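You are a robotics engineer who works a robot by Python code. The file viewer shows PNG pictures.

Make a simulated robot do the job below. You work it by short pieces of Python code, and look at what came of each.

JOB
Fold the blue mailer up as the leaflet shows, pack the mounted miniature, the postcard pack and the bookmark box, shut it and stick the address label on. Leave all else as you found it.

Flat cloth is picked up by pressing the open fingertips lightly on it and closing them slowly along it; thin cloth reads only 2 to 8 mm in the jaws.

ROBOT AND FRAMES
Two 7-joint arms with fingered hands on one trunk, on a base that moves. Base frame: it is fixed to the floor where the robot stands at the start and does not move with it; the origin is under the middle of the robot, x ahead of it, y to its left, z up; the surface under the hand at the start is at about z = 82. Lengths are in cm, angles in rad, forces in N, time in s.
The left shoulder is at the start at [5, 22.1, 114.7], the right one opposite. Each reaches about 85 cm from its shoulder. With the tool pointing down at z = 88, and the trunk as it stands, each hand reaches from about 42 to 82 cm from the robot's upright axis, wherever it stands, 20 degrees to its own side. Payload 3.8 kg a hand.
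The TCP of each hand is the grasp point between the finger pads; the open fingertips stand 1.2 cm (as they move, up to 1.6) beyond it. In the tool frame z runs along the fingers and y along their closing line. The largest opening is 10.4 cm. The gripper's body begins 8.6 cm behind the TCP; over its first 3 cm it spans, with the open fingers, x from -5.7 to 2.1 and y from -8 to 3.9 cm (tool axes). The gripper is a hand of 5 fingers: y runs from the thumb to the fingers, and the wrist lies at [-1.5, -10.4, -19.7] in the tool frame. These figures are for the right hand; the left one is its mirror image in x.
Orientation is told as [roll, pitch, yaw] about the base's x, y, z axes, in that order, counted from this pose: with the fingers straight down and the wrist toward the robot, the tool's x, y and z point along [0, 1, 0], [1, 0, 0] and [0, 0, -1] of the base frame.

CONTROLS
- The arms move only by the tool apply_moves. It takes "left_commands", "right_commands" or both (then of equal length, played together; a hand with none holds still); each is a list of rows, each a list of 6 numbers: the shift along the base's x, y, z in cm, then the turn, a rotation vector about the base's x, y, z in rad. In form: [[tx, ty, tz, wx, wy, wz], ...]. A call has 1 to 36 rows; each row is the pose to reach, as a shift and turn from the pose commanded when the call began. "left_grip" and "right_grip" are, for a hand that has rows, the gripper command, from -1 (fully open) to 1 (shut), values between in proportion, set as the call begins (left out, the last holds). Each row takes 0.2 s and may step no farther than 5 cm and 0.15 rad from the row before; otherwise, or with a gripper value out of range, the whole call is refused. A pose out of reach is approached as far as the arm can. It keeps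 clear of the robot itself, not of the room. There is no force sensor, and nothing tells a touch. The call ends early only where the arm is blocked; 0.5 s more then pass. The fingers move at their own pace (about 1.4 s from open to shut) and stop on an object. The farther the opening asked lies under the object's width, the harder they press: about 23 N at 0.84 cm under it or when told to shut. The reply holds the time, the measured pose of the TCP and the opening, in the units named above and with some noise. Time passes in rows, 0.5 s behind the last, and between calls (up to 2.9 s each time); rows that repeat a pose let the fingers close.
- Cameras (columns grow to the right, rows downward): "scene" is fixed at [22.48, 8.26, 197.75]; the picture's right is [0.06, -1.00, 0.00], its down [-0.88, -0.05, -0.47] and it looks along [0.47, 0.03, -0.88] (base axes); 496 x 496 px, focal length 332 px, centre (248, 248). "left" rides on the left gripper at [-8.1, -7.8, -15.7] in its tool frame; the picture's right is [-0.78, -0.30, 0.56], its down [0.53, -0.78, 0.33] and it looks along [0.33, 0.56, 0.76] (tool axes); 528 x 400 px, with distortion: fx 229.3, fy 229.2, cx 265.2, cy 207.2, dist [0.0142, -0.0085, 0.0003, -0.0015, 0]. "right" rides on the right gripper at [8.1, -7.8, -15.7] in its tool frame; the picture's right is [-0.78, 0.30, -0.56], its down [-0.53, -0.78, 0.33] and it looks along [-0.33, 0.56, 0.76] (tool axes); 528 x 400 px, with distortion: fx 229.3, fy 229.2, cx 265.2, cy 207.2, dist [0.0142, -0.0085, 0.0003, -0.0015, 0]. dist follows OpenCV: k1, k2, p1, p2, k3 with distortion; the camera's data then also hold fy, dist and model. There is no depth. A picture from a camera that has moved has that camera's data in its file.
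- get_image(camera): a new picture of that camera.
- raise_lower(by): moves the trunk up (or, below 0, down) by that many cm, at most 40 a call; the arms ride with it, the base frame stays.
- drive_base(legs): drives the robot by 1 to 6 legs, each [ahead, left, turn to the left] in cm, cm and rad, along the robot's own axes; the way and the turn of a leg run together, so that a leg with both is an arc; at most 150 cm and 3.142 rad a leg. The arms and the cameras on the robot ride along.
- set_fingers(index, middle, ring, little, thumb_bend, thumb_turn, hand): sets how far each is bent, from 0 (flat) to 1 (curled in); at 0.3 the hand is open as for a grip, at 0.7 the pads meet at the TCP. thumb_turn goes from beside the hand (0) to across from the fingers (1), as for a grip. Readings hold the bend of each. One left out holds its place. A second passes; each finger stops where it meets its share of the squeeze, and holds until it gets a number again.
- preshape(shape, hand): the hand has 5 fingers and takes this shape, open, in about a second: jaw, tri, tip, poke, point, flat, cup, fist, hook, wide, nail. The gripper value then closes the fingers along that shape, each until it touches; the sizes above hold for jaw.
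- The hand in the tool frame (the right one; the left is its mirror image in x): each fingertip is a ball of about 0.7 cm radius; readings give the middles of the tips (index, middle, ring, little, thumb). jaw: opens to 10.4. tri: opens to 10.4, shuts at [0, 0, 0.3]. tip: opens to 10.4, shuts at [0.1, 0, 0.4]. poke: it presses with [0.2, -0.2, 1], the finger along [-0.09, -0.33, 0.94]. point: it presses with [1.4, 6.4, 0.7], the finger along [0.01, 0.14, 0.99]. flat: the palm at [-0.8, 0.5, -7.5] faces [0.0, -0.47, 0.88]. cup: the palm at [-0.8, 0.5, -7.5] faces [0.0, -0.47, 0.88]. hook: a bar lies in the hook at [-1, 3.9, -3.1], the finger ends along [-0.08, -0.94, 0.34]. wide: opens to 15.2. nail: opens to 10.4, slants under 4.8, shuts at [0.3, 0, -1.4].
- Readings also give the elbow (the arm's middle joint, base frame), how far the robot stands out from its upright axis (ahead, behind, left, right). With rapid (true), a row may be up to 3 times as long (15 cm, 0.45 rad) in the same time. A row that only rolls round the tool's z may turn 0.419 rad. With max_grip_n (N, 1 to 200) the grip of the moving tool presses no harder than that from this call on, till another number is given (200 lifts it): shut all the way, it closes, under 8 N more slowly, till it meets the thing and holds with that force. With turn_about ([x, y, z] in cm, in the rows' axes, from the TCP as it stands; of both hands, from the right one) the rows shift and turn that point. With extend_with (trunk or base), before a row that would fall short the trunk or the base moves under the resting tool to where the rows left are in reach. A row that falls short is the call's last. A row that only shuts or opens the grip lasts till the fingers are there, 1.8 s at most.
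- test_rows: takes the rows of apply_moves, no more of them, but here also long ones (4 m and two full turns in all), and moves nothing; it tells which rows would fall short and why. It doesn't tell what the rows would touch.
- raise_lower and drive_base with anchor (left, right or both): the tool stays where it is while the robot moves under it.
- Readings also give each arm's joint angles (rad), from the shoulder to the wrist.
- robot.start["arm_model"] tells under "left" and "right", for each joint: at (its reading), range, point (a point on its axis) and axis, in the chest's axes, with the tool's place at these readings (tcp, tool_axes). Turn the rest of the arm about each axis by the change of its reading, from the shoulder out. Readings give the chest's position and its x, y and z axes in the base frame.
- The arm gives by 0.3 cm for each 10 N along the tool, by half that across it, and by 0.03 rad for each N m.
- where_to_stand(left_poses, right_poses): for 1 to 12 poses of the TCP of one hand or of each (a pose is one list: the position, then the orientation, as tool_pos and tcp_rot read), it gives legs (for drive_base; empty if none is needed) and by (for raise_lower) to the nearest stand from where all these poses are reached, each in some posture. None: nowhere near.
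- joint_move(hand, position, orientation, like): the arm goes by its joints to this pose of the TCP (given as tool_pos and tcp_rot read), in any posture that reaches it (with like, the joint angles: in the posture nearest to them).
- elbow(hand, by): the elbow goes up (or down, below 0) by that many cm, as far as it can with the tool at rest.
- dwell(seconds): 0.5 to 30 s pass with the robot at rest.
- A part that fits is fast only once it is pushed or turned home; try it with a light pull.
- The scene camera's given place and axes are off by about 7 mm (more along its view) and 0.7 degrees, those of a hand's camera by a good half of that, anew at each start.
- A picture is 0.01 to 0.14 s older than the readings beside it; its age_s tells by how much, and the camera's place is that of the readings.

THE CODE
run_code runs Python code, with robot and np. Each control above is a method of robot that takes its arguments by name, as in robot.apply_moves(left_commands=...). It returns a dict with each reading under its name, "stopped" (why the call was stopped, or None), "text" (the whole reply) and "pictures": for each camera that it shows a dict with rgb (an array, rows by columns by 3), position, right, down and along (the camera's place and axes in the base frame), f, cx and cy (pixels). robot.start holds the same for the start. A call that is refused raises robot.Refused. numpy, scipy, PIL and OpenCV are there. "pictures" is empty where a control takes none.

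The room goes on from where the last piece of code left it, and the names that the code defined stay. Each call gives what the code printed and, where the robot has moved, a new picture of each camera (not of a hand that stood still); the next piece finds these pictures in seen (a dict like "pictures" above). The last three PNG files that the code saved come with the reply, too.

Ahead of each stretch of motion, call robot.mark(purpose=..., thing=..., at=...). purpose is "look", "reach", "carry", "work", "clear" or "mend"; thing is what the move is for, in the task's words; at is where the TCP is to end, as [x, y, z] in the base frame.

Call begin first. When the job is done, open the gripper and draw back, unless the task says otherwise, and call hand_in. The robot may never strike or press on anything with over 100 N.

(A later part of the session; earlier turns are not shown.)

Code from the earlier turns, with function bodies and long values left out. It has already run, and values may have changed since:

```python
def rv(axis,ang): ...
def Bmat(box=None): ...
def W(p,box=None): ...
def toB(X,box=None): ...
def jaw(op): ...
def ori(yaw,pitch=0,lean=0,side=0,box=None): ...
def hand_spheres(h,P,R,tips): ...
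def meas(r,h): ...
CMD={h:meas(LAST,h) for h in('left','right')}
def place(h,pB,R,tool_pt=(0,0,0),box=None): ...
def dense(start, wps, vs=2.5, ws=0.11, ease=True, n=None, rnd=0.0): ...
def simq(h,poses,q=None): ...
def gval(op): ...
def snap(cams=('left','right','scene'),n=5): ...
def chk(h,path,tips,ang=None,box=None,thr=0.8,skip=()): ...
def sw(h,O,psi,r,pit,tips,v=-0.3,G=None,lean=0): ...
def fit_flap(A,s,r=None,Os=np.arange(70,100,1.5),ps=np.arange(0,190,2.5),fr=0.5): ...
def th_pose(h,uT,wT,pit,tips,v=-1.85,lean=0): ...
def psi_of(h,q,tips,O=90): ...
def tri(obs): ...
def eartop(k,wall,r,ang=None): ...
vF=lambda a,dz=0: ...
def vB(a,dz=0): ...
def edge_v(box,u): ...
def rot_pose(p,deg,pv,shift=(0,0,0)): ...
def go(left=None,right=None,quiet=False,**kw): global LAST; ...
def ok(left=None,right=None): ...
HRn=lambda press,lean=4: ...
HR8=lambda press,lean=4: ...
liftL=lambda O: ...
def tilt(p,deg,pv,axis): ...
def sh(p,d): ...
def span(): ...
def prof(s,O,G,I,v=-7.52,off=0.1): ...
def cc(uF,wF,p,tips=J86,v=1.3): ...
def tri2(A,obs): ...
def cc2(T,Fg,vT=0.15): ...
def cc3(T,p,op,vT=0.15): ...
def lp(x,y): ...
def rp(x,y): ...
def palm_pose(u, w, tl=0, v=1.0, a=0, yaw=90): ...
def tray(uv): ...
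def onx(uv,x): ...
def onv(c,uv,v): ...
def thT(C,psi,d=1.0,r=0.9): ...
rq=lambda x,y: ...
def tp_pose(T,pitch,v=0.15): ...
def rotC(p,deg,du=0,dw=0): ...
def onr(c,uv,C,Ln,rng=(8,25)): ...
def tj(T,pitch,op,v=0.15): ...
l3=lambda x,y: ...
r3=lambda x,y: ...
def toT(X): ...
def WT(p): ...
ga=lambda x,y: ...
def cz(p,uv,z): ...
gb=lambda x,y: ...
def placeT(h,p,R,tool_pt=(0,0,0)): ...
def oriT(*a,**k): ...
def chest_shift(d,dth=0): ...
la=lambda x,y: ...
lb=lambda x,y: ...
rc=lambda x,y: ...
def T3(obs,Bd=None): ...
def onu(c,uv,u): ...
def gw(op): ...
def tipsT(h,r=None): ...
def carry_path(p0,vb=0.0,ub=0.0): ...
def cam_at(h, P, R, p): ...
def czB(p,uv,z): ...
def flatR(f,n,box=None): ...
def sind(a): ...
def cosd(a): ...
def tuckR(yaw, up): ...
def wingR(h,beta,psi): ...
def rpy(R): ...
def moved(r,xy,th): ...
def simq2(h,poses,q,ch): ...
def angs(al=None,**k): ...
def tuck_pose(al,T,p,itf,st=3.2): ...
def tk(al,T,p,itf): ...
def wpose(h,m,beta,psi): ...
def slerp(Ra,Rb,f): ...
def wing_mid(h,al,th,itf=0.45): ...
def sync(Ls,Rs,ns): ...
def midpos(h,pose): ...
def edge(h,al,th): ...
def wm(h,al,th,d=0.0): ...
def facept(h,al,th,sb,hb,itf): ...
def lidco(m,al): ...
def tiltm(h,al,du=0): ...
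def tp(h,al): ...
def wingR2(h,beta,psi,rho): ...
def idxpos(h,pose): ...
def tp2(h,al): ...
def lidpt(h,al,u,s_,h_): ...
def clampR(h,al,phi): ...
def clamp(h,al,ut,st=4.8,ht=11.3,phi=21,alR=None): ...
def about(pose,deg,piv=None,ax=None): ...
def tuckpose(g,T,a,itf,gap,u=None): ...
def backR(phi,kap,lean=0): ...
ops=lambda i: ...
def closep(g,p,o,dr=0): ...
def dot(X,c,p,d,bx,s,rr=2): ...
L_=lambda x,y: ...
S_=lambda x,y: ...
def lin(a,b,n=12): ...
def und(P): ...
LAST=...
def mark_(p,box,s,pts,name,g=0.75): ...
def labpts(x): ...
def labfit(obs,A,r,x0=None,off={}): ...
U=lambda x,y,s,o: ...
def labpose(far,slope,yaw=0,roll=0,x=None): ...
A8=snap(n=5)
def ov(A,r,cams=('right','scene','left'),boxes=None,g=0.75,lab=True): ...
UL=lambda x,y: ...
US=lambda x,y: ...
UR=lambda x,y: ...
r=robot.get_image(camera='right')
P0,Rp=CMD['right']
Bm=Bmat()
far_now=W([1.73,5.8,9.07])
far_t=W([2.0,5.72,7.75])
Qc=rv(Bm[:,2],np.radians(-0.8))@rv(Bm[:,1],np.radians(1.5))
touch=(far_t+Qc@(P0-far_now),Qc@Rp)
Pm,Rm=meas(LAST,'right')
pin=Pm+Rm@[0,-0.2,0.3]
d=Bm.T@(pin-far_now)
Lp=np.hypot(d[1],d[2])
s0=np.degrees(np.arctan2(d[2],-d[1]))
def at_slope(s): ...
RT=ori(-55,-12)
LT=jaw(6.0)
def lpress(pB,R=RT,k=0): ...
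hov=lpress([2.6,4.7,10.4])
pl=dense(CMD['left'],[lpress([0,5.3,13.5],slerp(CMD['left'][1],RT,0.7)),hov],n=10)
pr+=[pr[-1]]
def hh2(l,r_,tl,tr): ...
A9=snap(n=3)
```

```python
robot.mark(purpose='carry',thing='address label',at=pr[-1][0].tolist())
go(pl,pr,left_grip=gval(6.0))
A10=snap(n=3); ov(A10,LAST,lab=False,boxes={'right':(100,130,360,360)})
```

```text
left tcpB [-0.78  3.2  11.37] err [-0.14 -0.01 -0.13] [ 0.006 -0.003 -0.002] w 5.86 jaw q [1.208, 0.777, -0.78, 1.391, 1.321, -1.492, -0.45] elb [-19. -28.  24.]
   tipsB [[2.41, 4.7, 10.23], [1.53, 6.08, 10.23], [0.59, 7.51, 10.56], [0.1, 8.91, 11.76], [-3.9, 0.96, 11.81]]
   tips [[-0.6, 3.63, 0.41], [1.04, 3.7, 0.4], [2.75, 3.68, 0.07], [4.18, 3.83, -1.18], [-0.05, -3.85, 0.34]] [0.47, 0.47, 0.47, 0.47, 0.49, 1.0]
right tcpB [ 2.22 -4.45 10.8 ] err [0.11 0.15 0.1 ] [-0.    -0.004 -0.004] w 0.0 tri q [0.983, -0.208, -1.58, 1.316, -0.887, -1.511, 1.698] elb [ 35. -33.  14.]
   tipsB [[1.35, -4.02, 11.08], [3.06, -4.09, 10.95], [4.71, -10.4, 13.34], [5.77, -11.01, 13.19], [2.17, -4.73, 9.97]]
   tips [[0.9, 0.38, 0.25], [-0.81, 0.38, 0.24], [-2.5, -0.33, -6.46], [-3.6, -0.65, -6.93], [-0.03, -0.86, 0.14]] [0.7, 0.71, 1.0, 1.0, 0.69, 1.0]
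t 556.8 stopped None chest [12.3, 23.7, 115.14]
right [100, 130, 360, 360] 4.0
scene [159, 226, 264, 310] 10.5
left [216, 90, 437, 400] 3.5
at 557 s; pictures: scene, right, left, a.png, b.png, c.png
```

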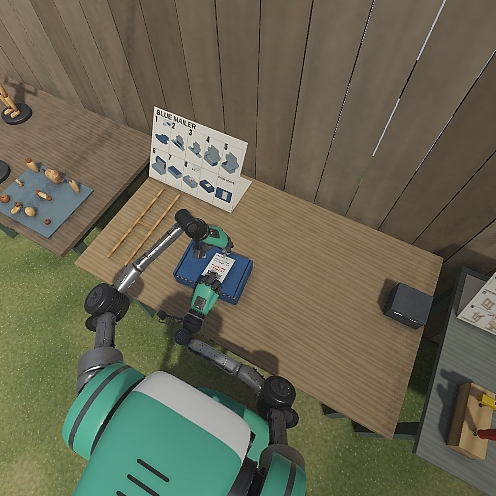

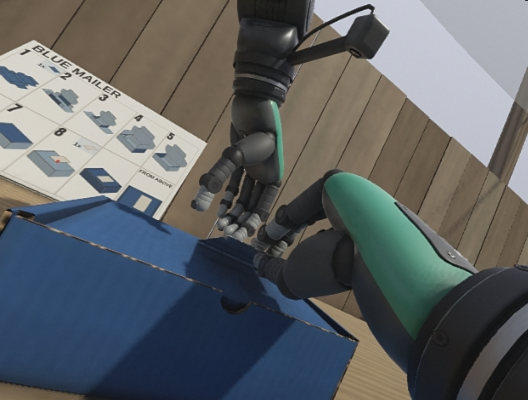

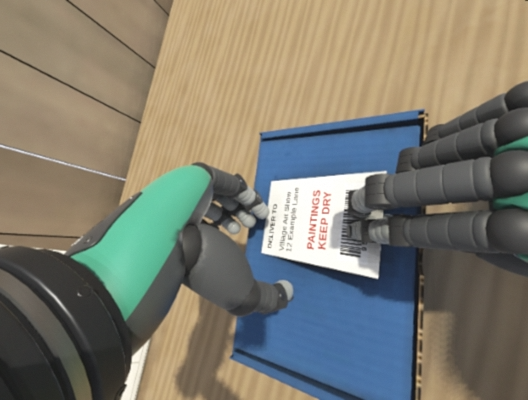

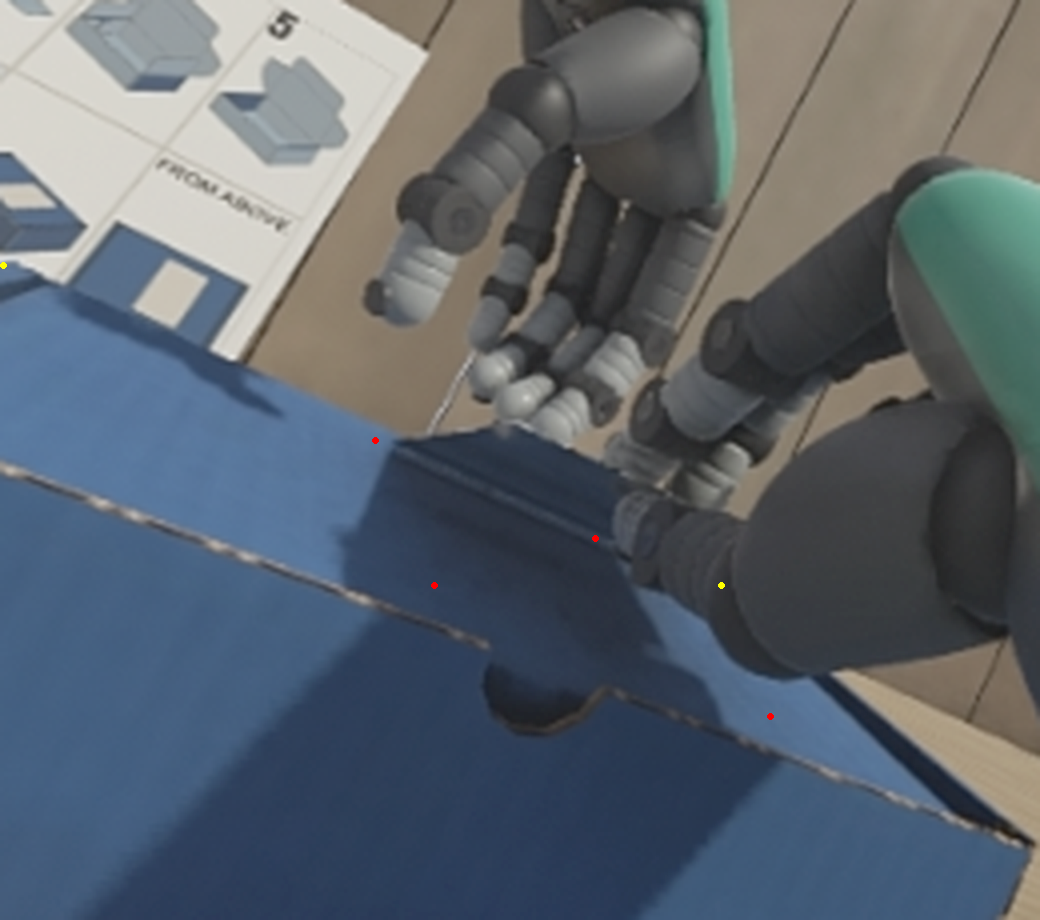

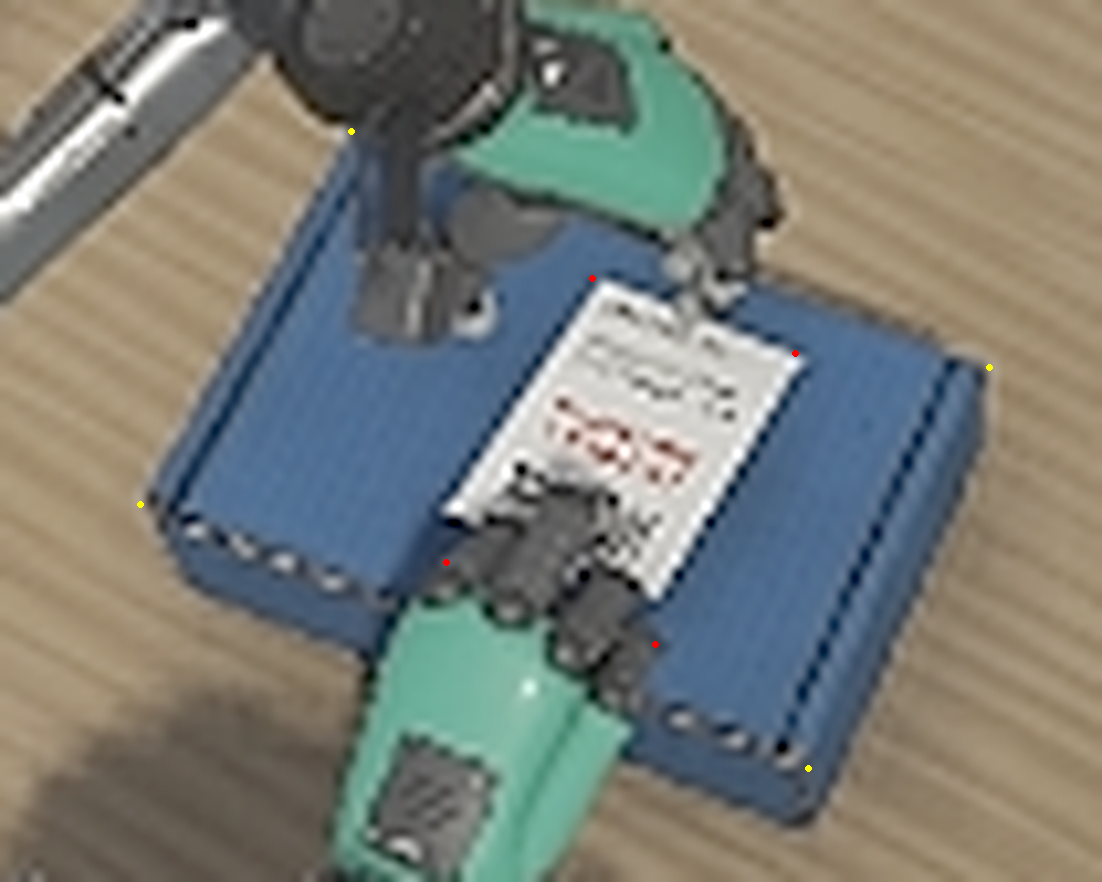

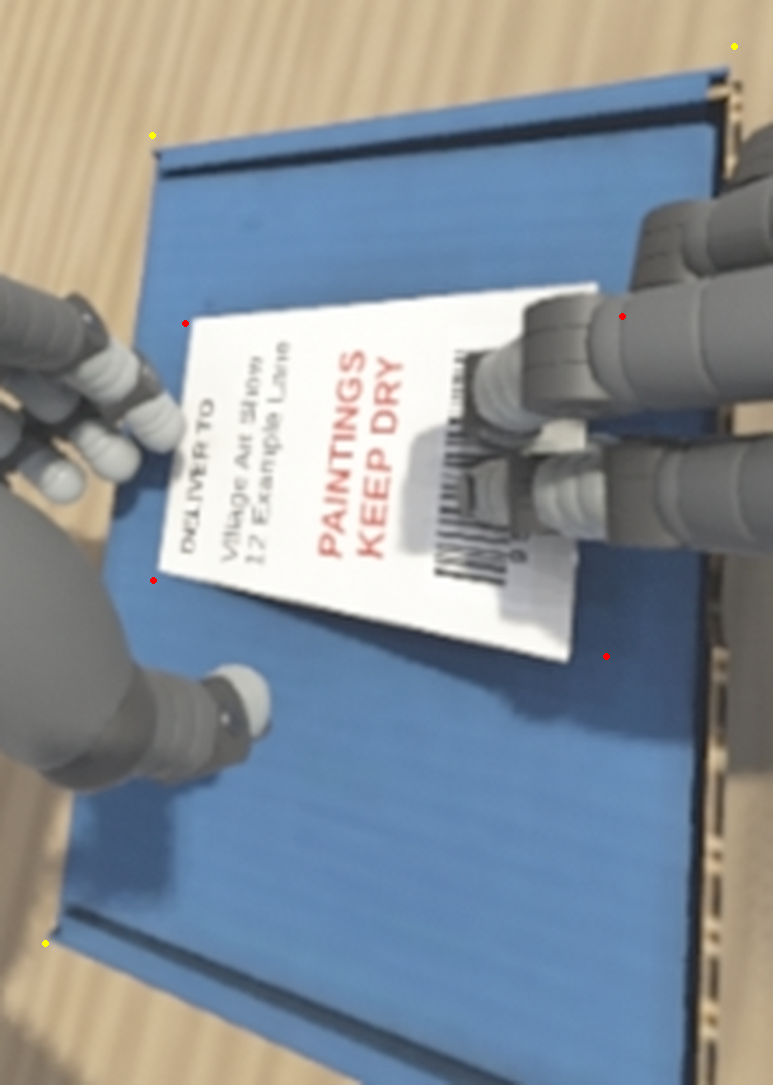

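```python
P0,R_=CMD['left']
tk=(P0+Bm@[0,-0.15,-1.7],R_)
robot.mark(purpose='work',thing='address label',at=tk[0].tolist())
go(left=[(P0+Bm@[0,-0.07,-0.7],R_),(P0+Bm@[0,-0.13,-1.3],R_),tk])
A11=snap(n=3); ov(A11,LAST,lab=False,boxes={'right':(160,190,320,320)})
```

```text
left tcpB [-0.74  3.1  10.06] err [-0.1   0.04  0.26] [ 0.007 -0.009  0.003] w 5.74 jaw q [1.18, 0.778, -0.78, 1.395, 1.316, -1.464, -0.454] elb [-19. -28.  23.]
   tipsB [[2.29, 4.62, 9.03], [1.57, 5.99, 8.94], [0.62, 7.42, 9.26], [0.12, 8.81, 10.46], [-3.85, 0.85, 10.48]]
   tips [[-0.5, 3.49, 0.35], [1.04, 3.7, 0.4], [2.75, 3.68, 0.07], [4.18, 3.83, -1.18], [-0.05, -3.85, 0.34]] [0.48, 0.47, 0.47, 0.47, 0.49, 1.0]
right tcpB [ 2.22 -4.47 10.79] err [0.11 0.13 0.09] [ 0.002 -0.004 -0.002] w 0.0 tri q [0.983, -0.208, -1.58, 1.316, -0.887, -1.511, 1.7] elb [ 35. -33.  14.]
   tipsB [[1.36, -4.04, 11.08], [3.1, -4.19, 10.95], [4.72, -10.42, 13.32], [5.79, -11.03, 13.17], [2.18, -4.75, 9.96]]
   tips [[0.9, 0.38, 0.25], [-0.85, 0.35, 0.17], [-2.5, -0.33, -6.46], [-3.6, -0.65, -6.93], [-0.03, -0.86, 0.14]] [0.7, 0.71, 1.0, 1.0, 0.69, 1.0]
t 557.9 stopped None chest [12.3, 23.65, 115.1]
right [160, 190, 320, 320] 7.0
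scene [159, 226, 264, 310] 10.5
left [206, 83, 439, 400] 3.5
at 558 s; pictures: scene, left, a.png, b.png, c.png
```

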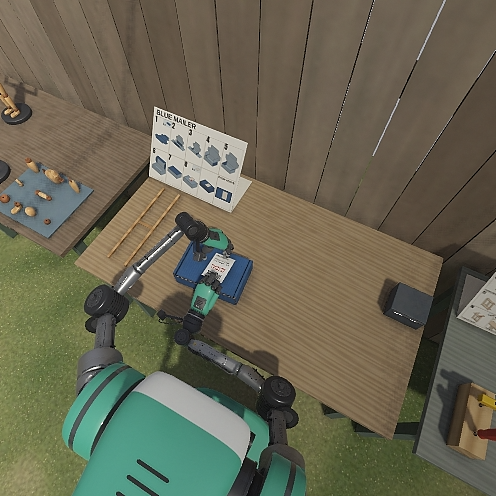

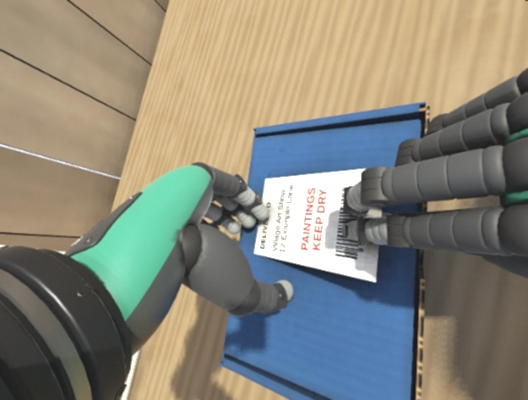

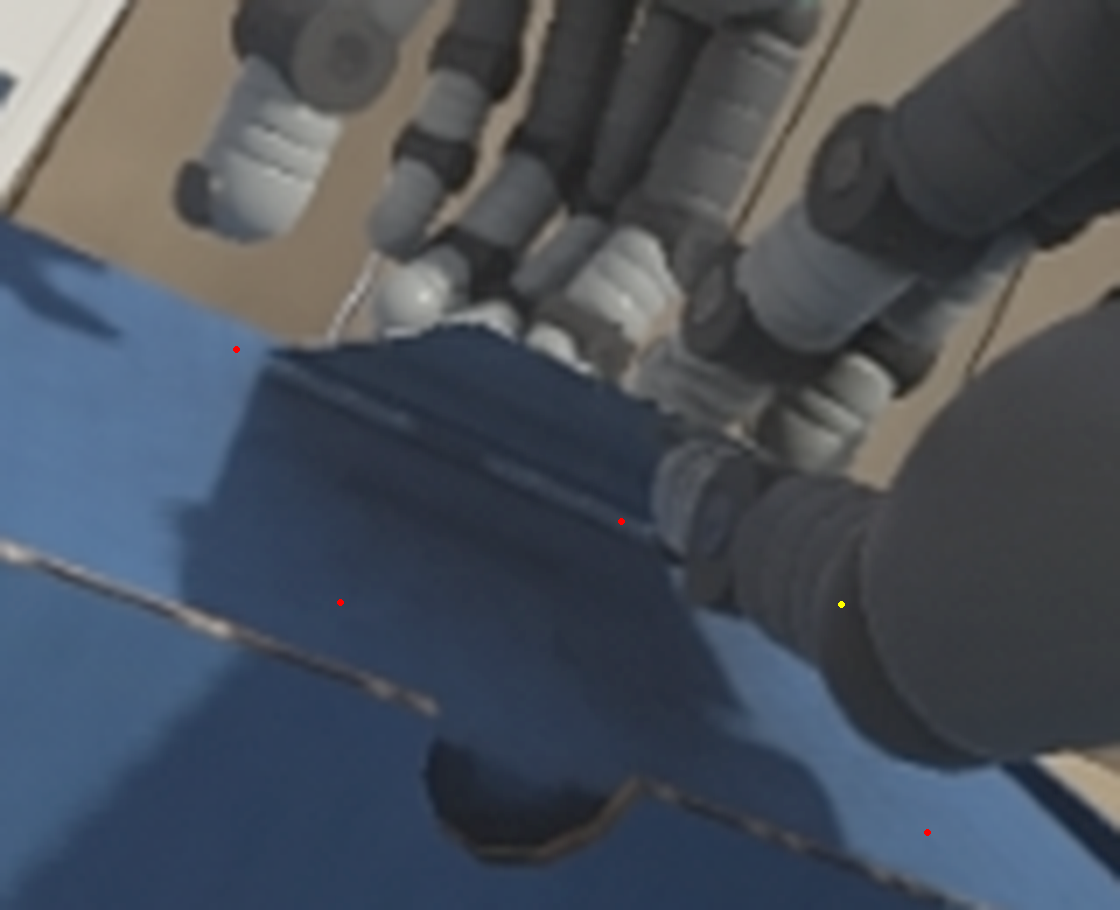

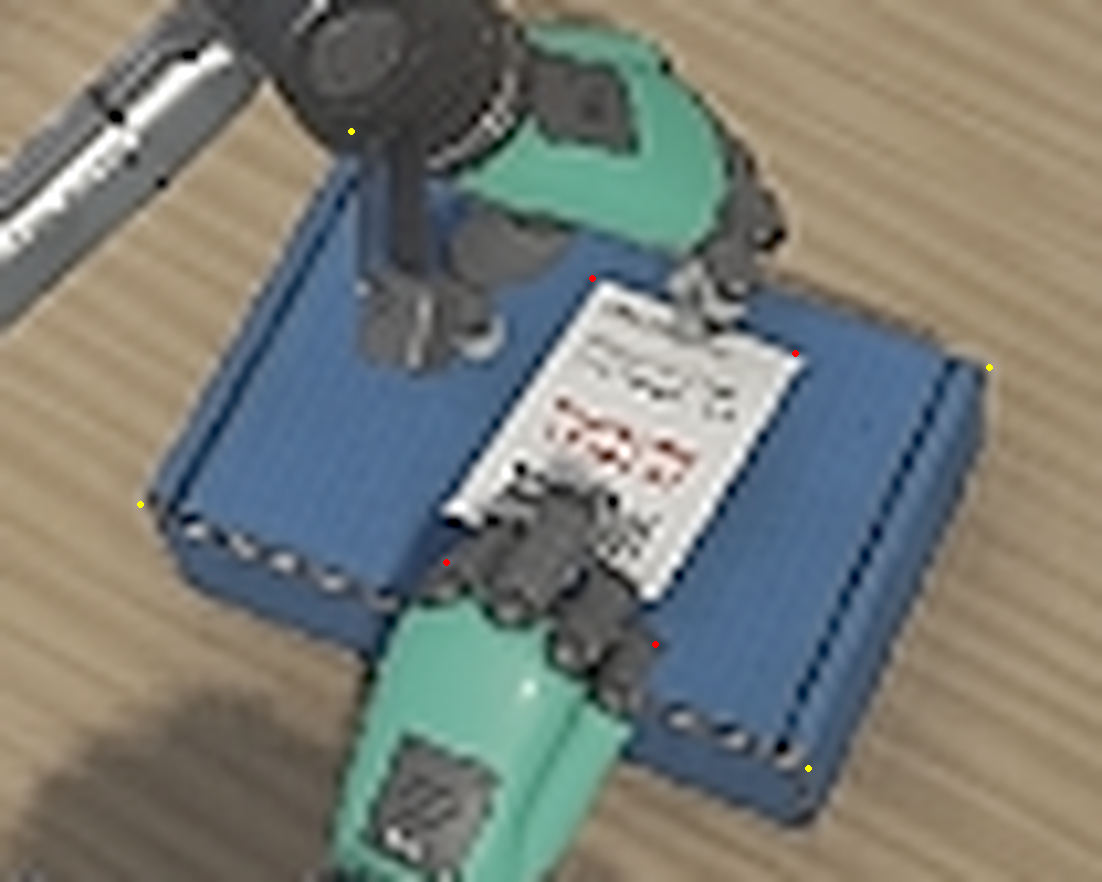

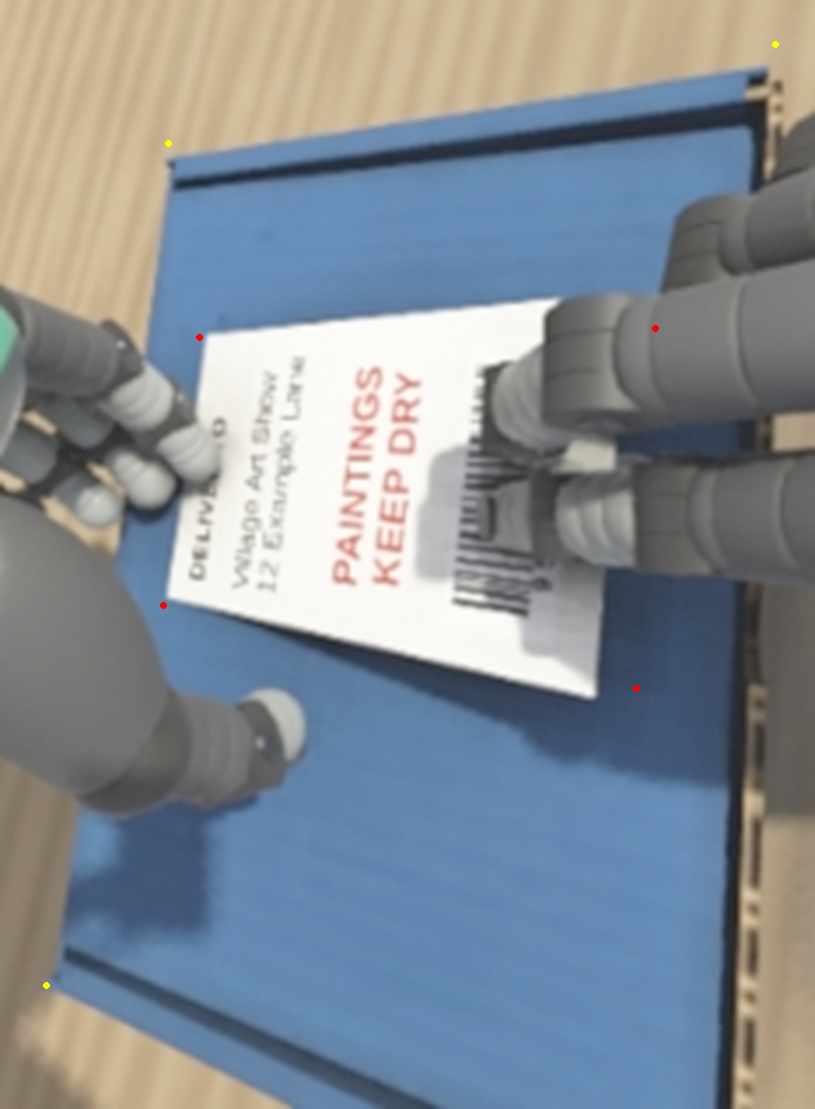

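```python
P0,R_=CMD['right']
out=(P0+Bm@[6,-5.5,4.5],R_)
pr=[(P0+Bm@[0,-0.1,0.1],R_),(P0+Bm@[0,-0.6,0.2],R_),(P0+Bm@[0,-1.5,0.2],R_),(P0+Bm@[0,-2.7,0.3],R_)]
pr+=dense(pr[-1],[(P0+Bm@[1,-4.2,1.2],R_),out],n=5)
print(chk('right',pr,jaw(1.6),thr=1),simq('right',pr))
if ok(right=pr):
    robot.mark(purpose='clear',thing='address label',at=out[0].tolist())
    go(right=pr,right_grip=gval(1.6))
A12=snap(n=3); ov(A12,LAST,lab=False)
```

```text
{('F', 'thumb'): (0.82, 0), ('L', 'thumb'): (0.91, 0), ('T', 'thumb'): (0.91, 0)} (array([ 0.98,  0.03, -1.58,  1.8 , -0.89, -1.67,  1.51]), np.float64(0.0))
left tcpB [-0.79  3.05  9.7 ] err [-0.15 -0.01 -0.1 ] [ 0.    -0.008 -0.001] w 5.92 jaw q [1.196, 0.789, -0.815, 1.391, 1.337, -1.45, -0.452] elb [-19. -29.  23.]
   tipsB [[2.46, 4.59, 8.56], [1.52, 5.93, 8.55], [0.58, 7.36, 8.88], [0.08, 8.76, 10.06], [-3.91, 0.81, 10.14]]
   tips [[-0.59, 3.71, 0.4], [1.04, 3.7, 0.4], [2.75, 3.68, 0.07], [4.18, 3.83, -1.18], [-0.05, -3.85, 0.34]] [0.47, 0.47, 0.47, 0.47, 0.49, 1.0]
right tcpB [ 7.95 -9.91 15.33] err [-0.16  0.19  0.13] [-0.002 -0.004 -0.007] w 1.61 tri q [0.991, 0.016, -1.587, 1.785, -0.883, -1.674, 1.513] elb [ 41. -32.  13.]
   tipsB [[7.32, -8.81, 16.48], [8.99, -8.92, 16.31], [10.36, -15.17, 17.2], [11.48, -15.91, 17.16], [7.83, -10.43, 13.78]]
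   tips [[0.77, 1.47, 0.43], [-0.91, 1.42, 0.41], [-2.46, -0.61, -5.52], [-3.61, -0.9, -6.16], [-0.02, -1.61, 0.27]] [0.64, 0.64, 0.95, 0.96, 0.64, 1.0]
t 560.9 stopped None chest [12.32, 23.61, 115.08]
right [0, 190, 267, 348] 4.0
scene [159, 226, 264, 310] 10.5
left [204, 82, 436, 400] 3.5
at 561 s; pictures: scene, right, a.png, b.png, c.png
```

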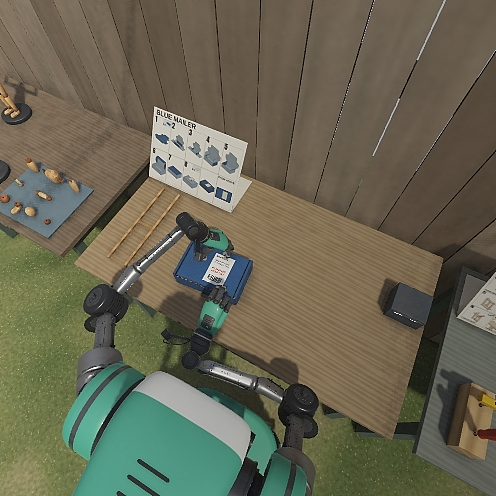

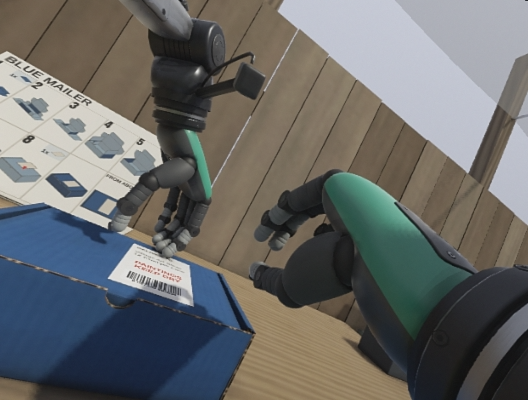

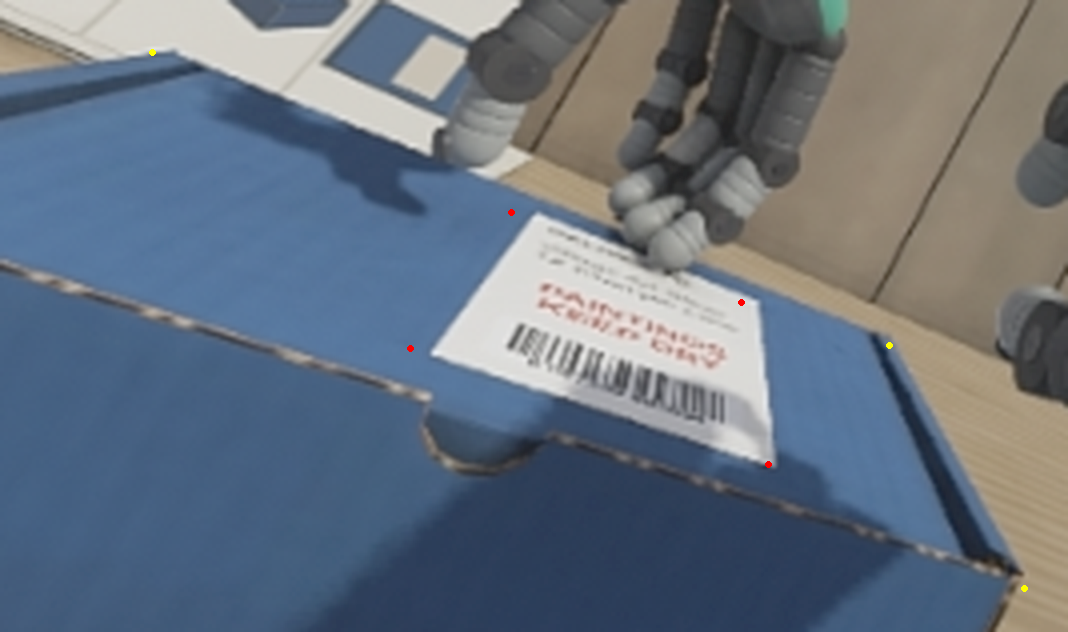

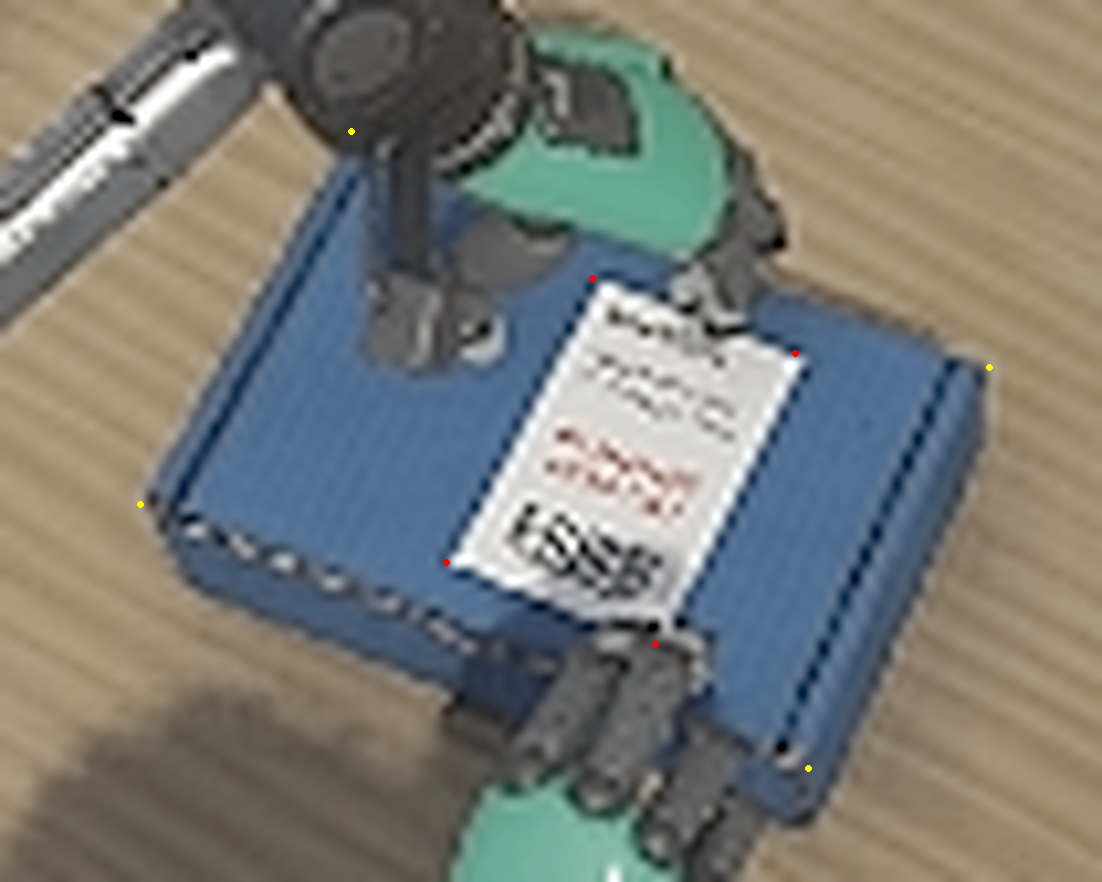

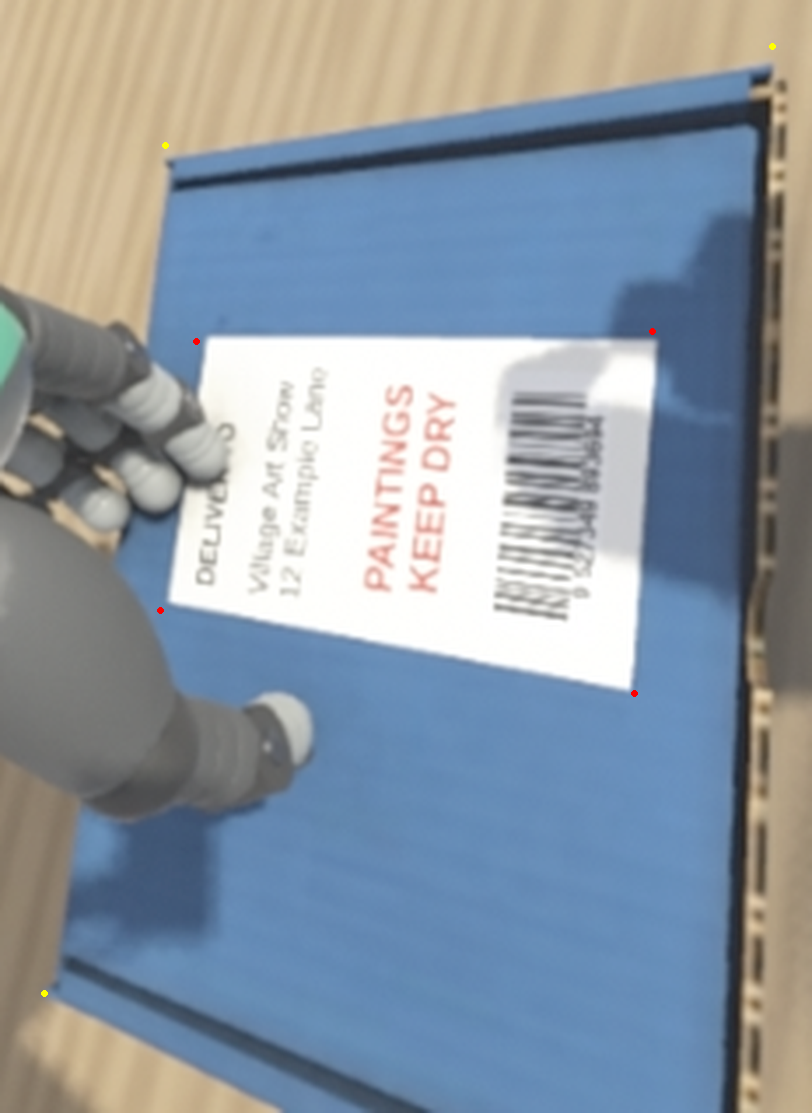

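```python
mtip=np.array([-0.225,3.7,0.4])
spots=[((4.0,3.5),-45),((0.5,3.5),-35),((2.25,-0.15),-30),((0.5,-3.9),-30),((4.0,-3.9),-30)]
lp=lambda u,v,w,y:place('left',[u,v,w],ori(y,-12),mtip)
cur=toB(CMD['left'][0]+CMD['left'][1]@(mtip*[-1,1,1])); print(cur)
pl=[]; pu,pv,py=cur[0],cur[1],-55
for k,((u,v),y) in enumerate(spots):
    if k: pl+=[lp(pu,pv,8.9,py)]
    pl+=[lp(pu*.75+u*.25,pv*.75+v*.25,9.6,py*.75+y*.25),lp(pu*.2+u*.8,pv*.2+v*.8,9.6,py*.2+y*.8),lp(u,v,8.9,y),lp(u,v,8.15,y),lp(u,v,8.15,y)]
    if k==2: pl+=[lp(u,v,8.15,y)]
    pu,pv,py=u,v,y
rest=(W([29,-7,21]),ori(0,38))
pr=dense(CMD['right'],[rest],n=10); pr+=[pr[-1]]*(len(pl)-len(pr))
print(len(pl),min(hh2(l,r_,LT,jaw(8)) for l,r_ in zip(pl,pr)),chk('right',pr,jaw(10.4),thr=2),simq('left',pl),simq('right',pr))
if ok(pl,pr):
    robot.mark(purpose='work',thing='address label',at=pl[-1][0].tolist())
    go(pl,pr,right_grip=-1)
A13=snap(n=3); ov(A13,LAST,lab=False)
```

```text
[2.129 5.27  8.635]
30 (np.float64(7.2), 'cam', 'index') {} (array([ 1.  ,  1.03, -0.8 ,  1.99,  1.16, -1.42,  0.35]), np.float64(0.0)) (array([ 1.07,  0.7 , -1.08,  2.36, -0.01, -1.5 ,  1.17]), np.float64(0.0))
left tcpB [ 2.37 -7.06  9.55] err [-0.05  0.01  0.24] [ 0.005 -0.006  0.002] w 5.86 jaw q [0.979, 1.021, -0.766, 1.991, 1.148, -1.424, 0.34] elb [-25. -34.  23.]
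   tipsB [[4.66, -4.27, 8.41], [3.24, -3.47, 8.41], [1.78, -2.58, 8.73], [0.74, -1.52, 9.92], [0.5, -10.42, 9.99]]
   tips [[-0.59, 3.71, 0.4], [1.04, 3.7, 0.4], [2.75, 3.68, 0.07], [4.18, 3.83, -1.18], [-0.05, -3.85, 0.34]] [0.47, 0.47, 0.47, 0.47, 0.49, 1.0]
right tcpB [28.77 -6.84 21.28] err [-0.23  0.16  0.28] [-0.    -0.001  0.002] w 9.72 tri q [1.08, 0.688, -1.08, 2.347, -0.01, -1.503, 1.173] elb [ 61. -35.  20.]
   tipsB [[27.89, -2.09, 24.58], [29.52, -1.91, 24.55], [31.23, -10.71, 25.25], [32.38, -11.33, 25.58], [28.81, -11.34, 17.5]]
   tips [[0.86, 5.78, 0.32], [-0.77, 5.9, 0.45], [-2.46, -0.61, -5.52], [-3.61, -0.9, -6.16], [-0.03, -5.87, 0.21]] [0.3, 0.3, 0.95, 0.96, 0.34, 0.98]
t 567.0 stopped None chest [12.31, 23.64, 115.11]
right [0, 186, 104, 292] 10.5
scene [159, 226, 264, 310] 10.5
left [117, 96, 349, 400] 3.5
at 568 s; pictures: scene, right, left, a.png, b.png, c.png
```

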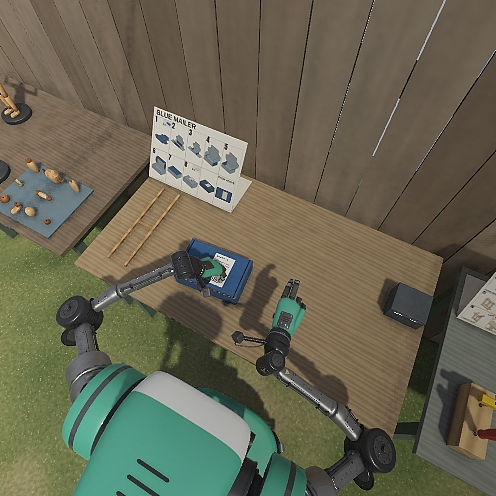

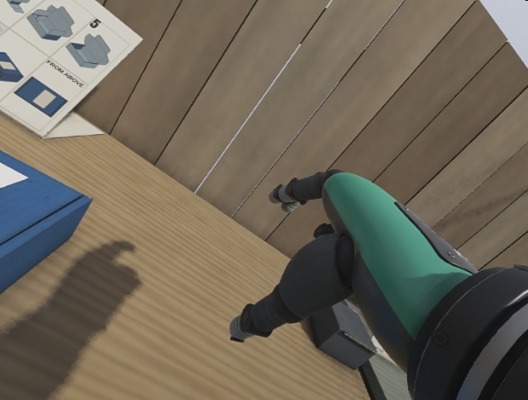

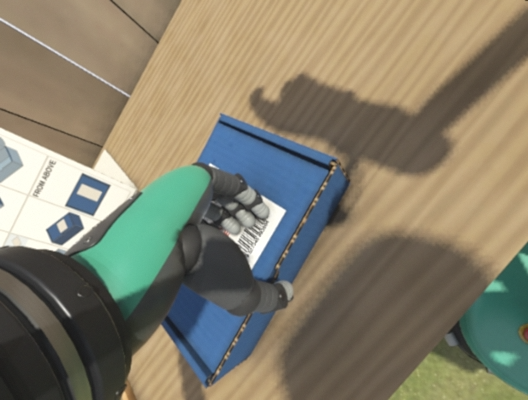

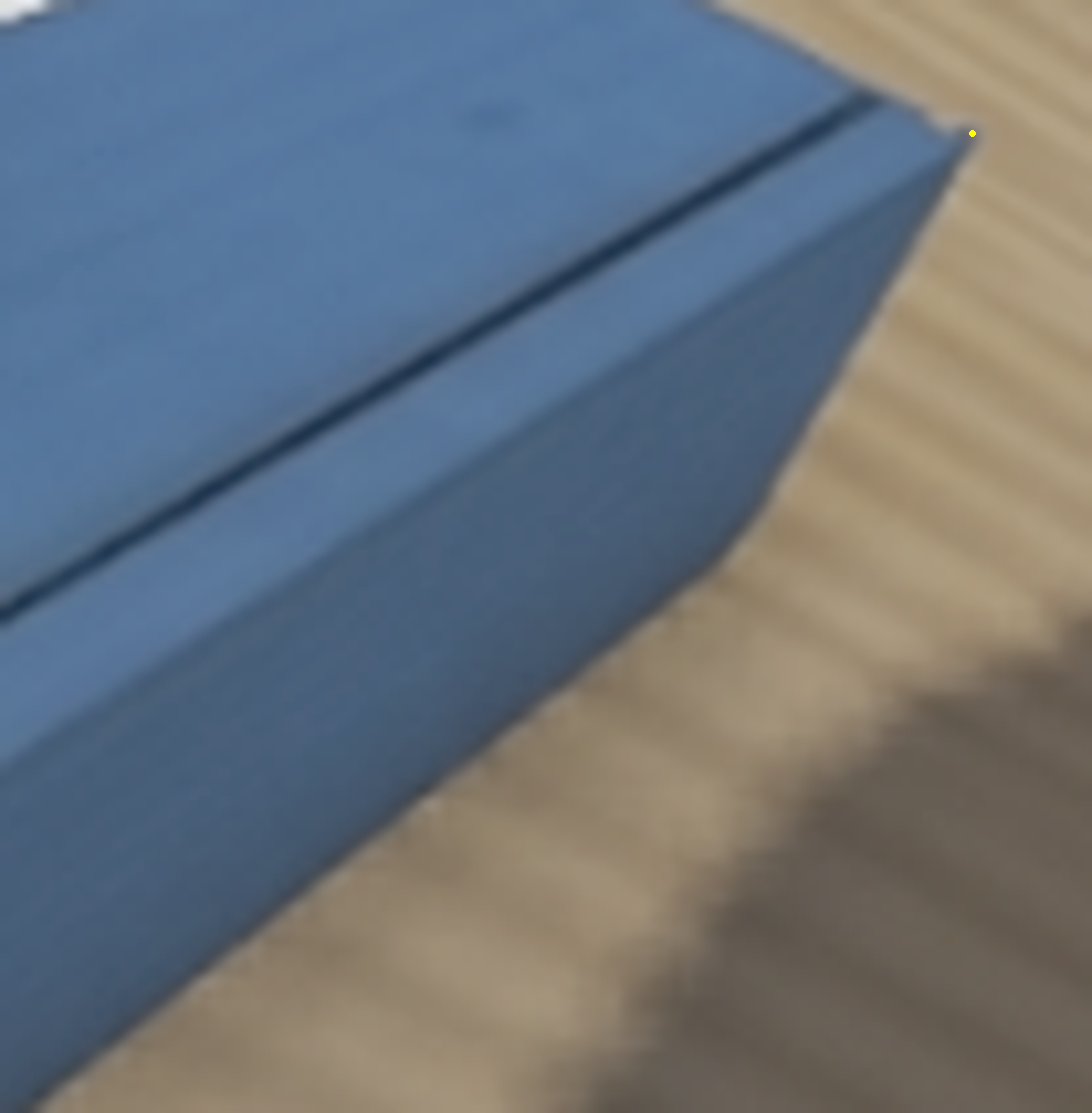

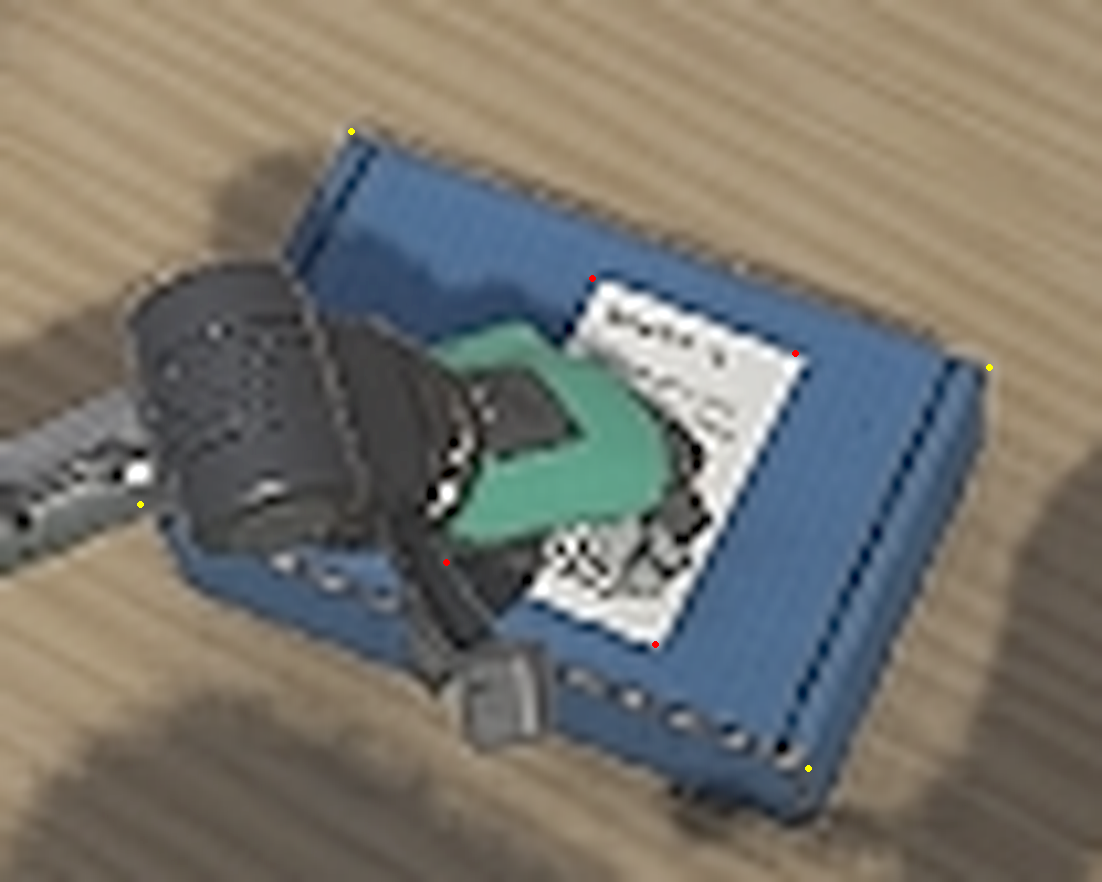

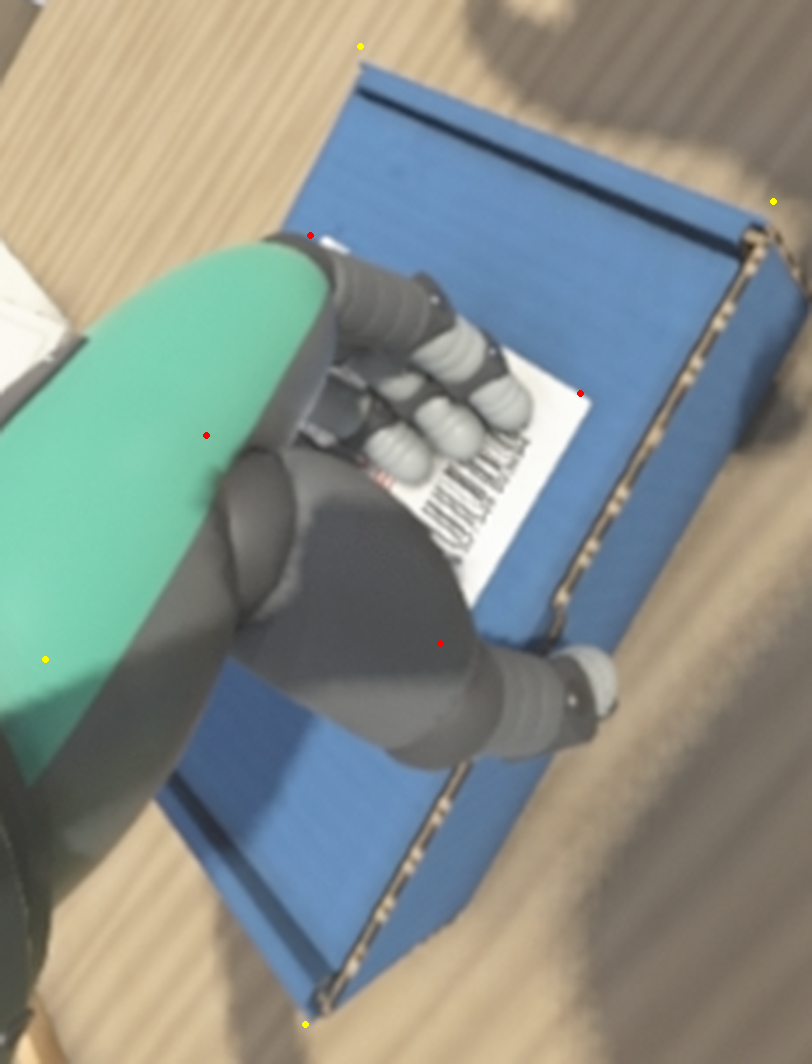

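```python
w1=[lp(4.0,-3.9,8.35,-30),lp(3.6,-3.9,8.35,-30),lp(3.0,-3.9,8.35,-30),lp(2.5,-3.9,8.37,-30)]
clr=(W([-19,-3,21]),ori(-35,0))
robot.mark(purpose='work',thing='address label',at=w1[-1][0].tolist())
print(ok(left=w1+dense(w1[-1],[lp(2,-3.9,11,-30),clr])))
go(left=w1)
A14=snap(['left','scene'],n=3); ov(A14,LAST,lab=False,cams=('scene','left'))
```

```text
True
left tcpB [ 0.83 -7.08  9.47] err [-0.1  -0.   -0.06] [ 0.004 -0.008  0.003] w 5.89 jaw q [0.962, 1.063, -0.747, 1.99, 1.178, -1.405, 0.305] elb [-25. -35.  23.]
   tipsB [[3.11, -4.29, 8.33], [1.69, -3.49, 8.33], [0.23, -2.59, 8.65], [-0.82, -1.53, 9.83], [-1.04, -10.43, 9.91]]
   tips [[-0.59, 3.71, 0.4], [1.04, 3.7, 0.4], [2.75, 3.68, 0.07], [4.18, 3.83, -1.18], [-0.05, -3.85, 0.34]] [0.47, 0.47, 0.47, 0.47, 0.49, 1.0]
right tcpB [28.79 -6.81 21.26] err [-0.21  0.19  0.26] [-0.    -0.001  0.   ] w 9.72 tri q [1.08, 0.688, -1.08, 2.347, -0.01, -1.503, 1.173] elb [ 61. -35.  20.]
   tipsB [[27.92, -2.06, 24.56], [29.55, -1.89, 24.53], [31.25, -10.69, 25.23], [32.4, -11.31, 25.56], [28.82, -11.31, 17.48]]
   tips [[0.86, 5.78, 0.32], [-0.77, 5.9, 0.45], [-2.46, -0.61, -5.52], [-3.61, -0.9, -6.16], [-0.03, -5.87, 0.21]] [0.3, 0.3, 0.95, 0.96, 0.34, 0.98]
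t 569.7 stopped None chest [12.33, 23.63, 115.1]
scene [159, 226, 264, 310] 10.5
left [122, 86, 359, 388] 3.5
at 571 s; pictures: scene, left, a.png, b.png
```

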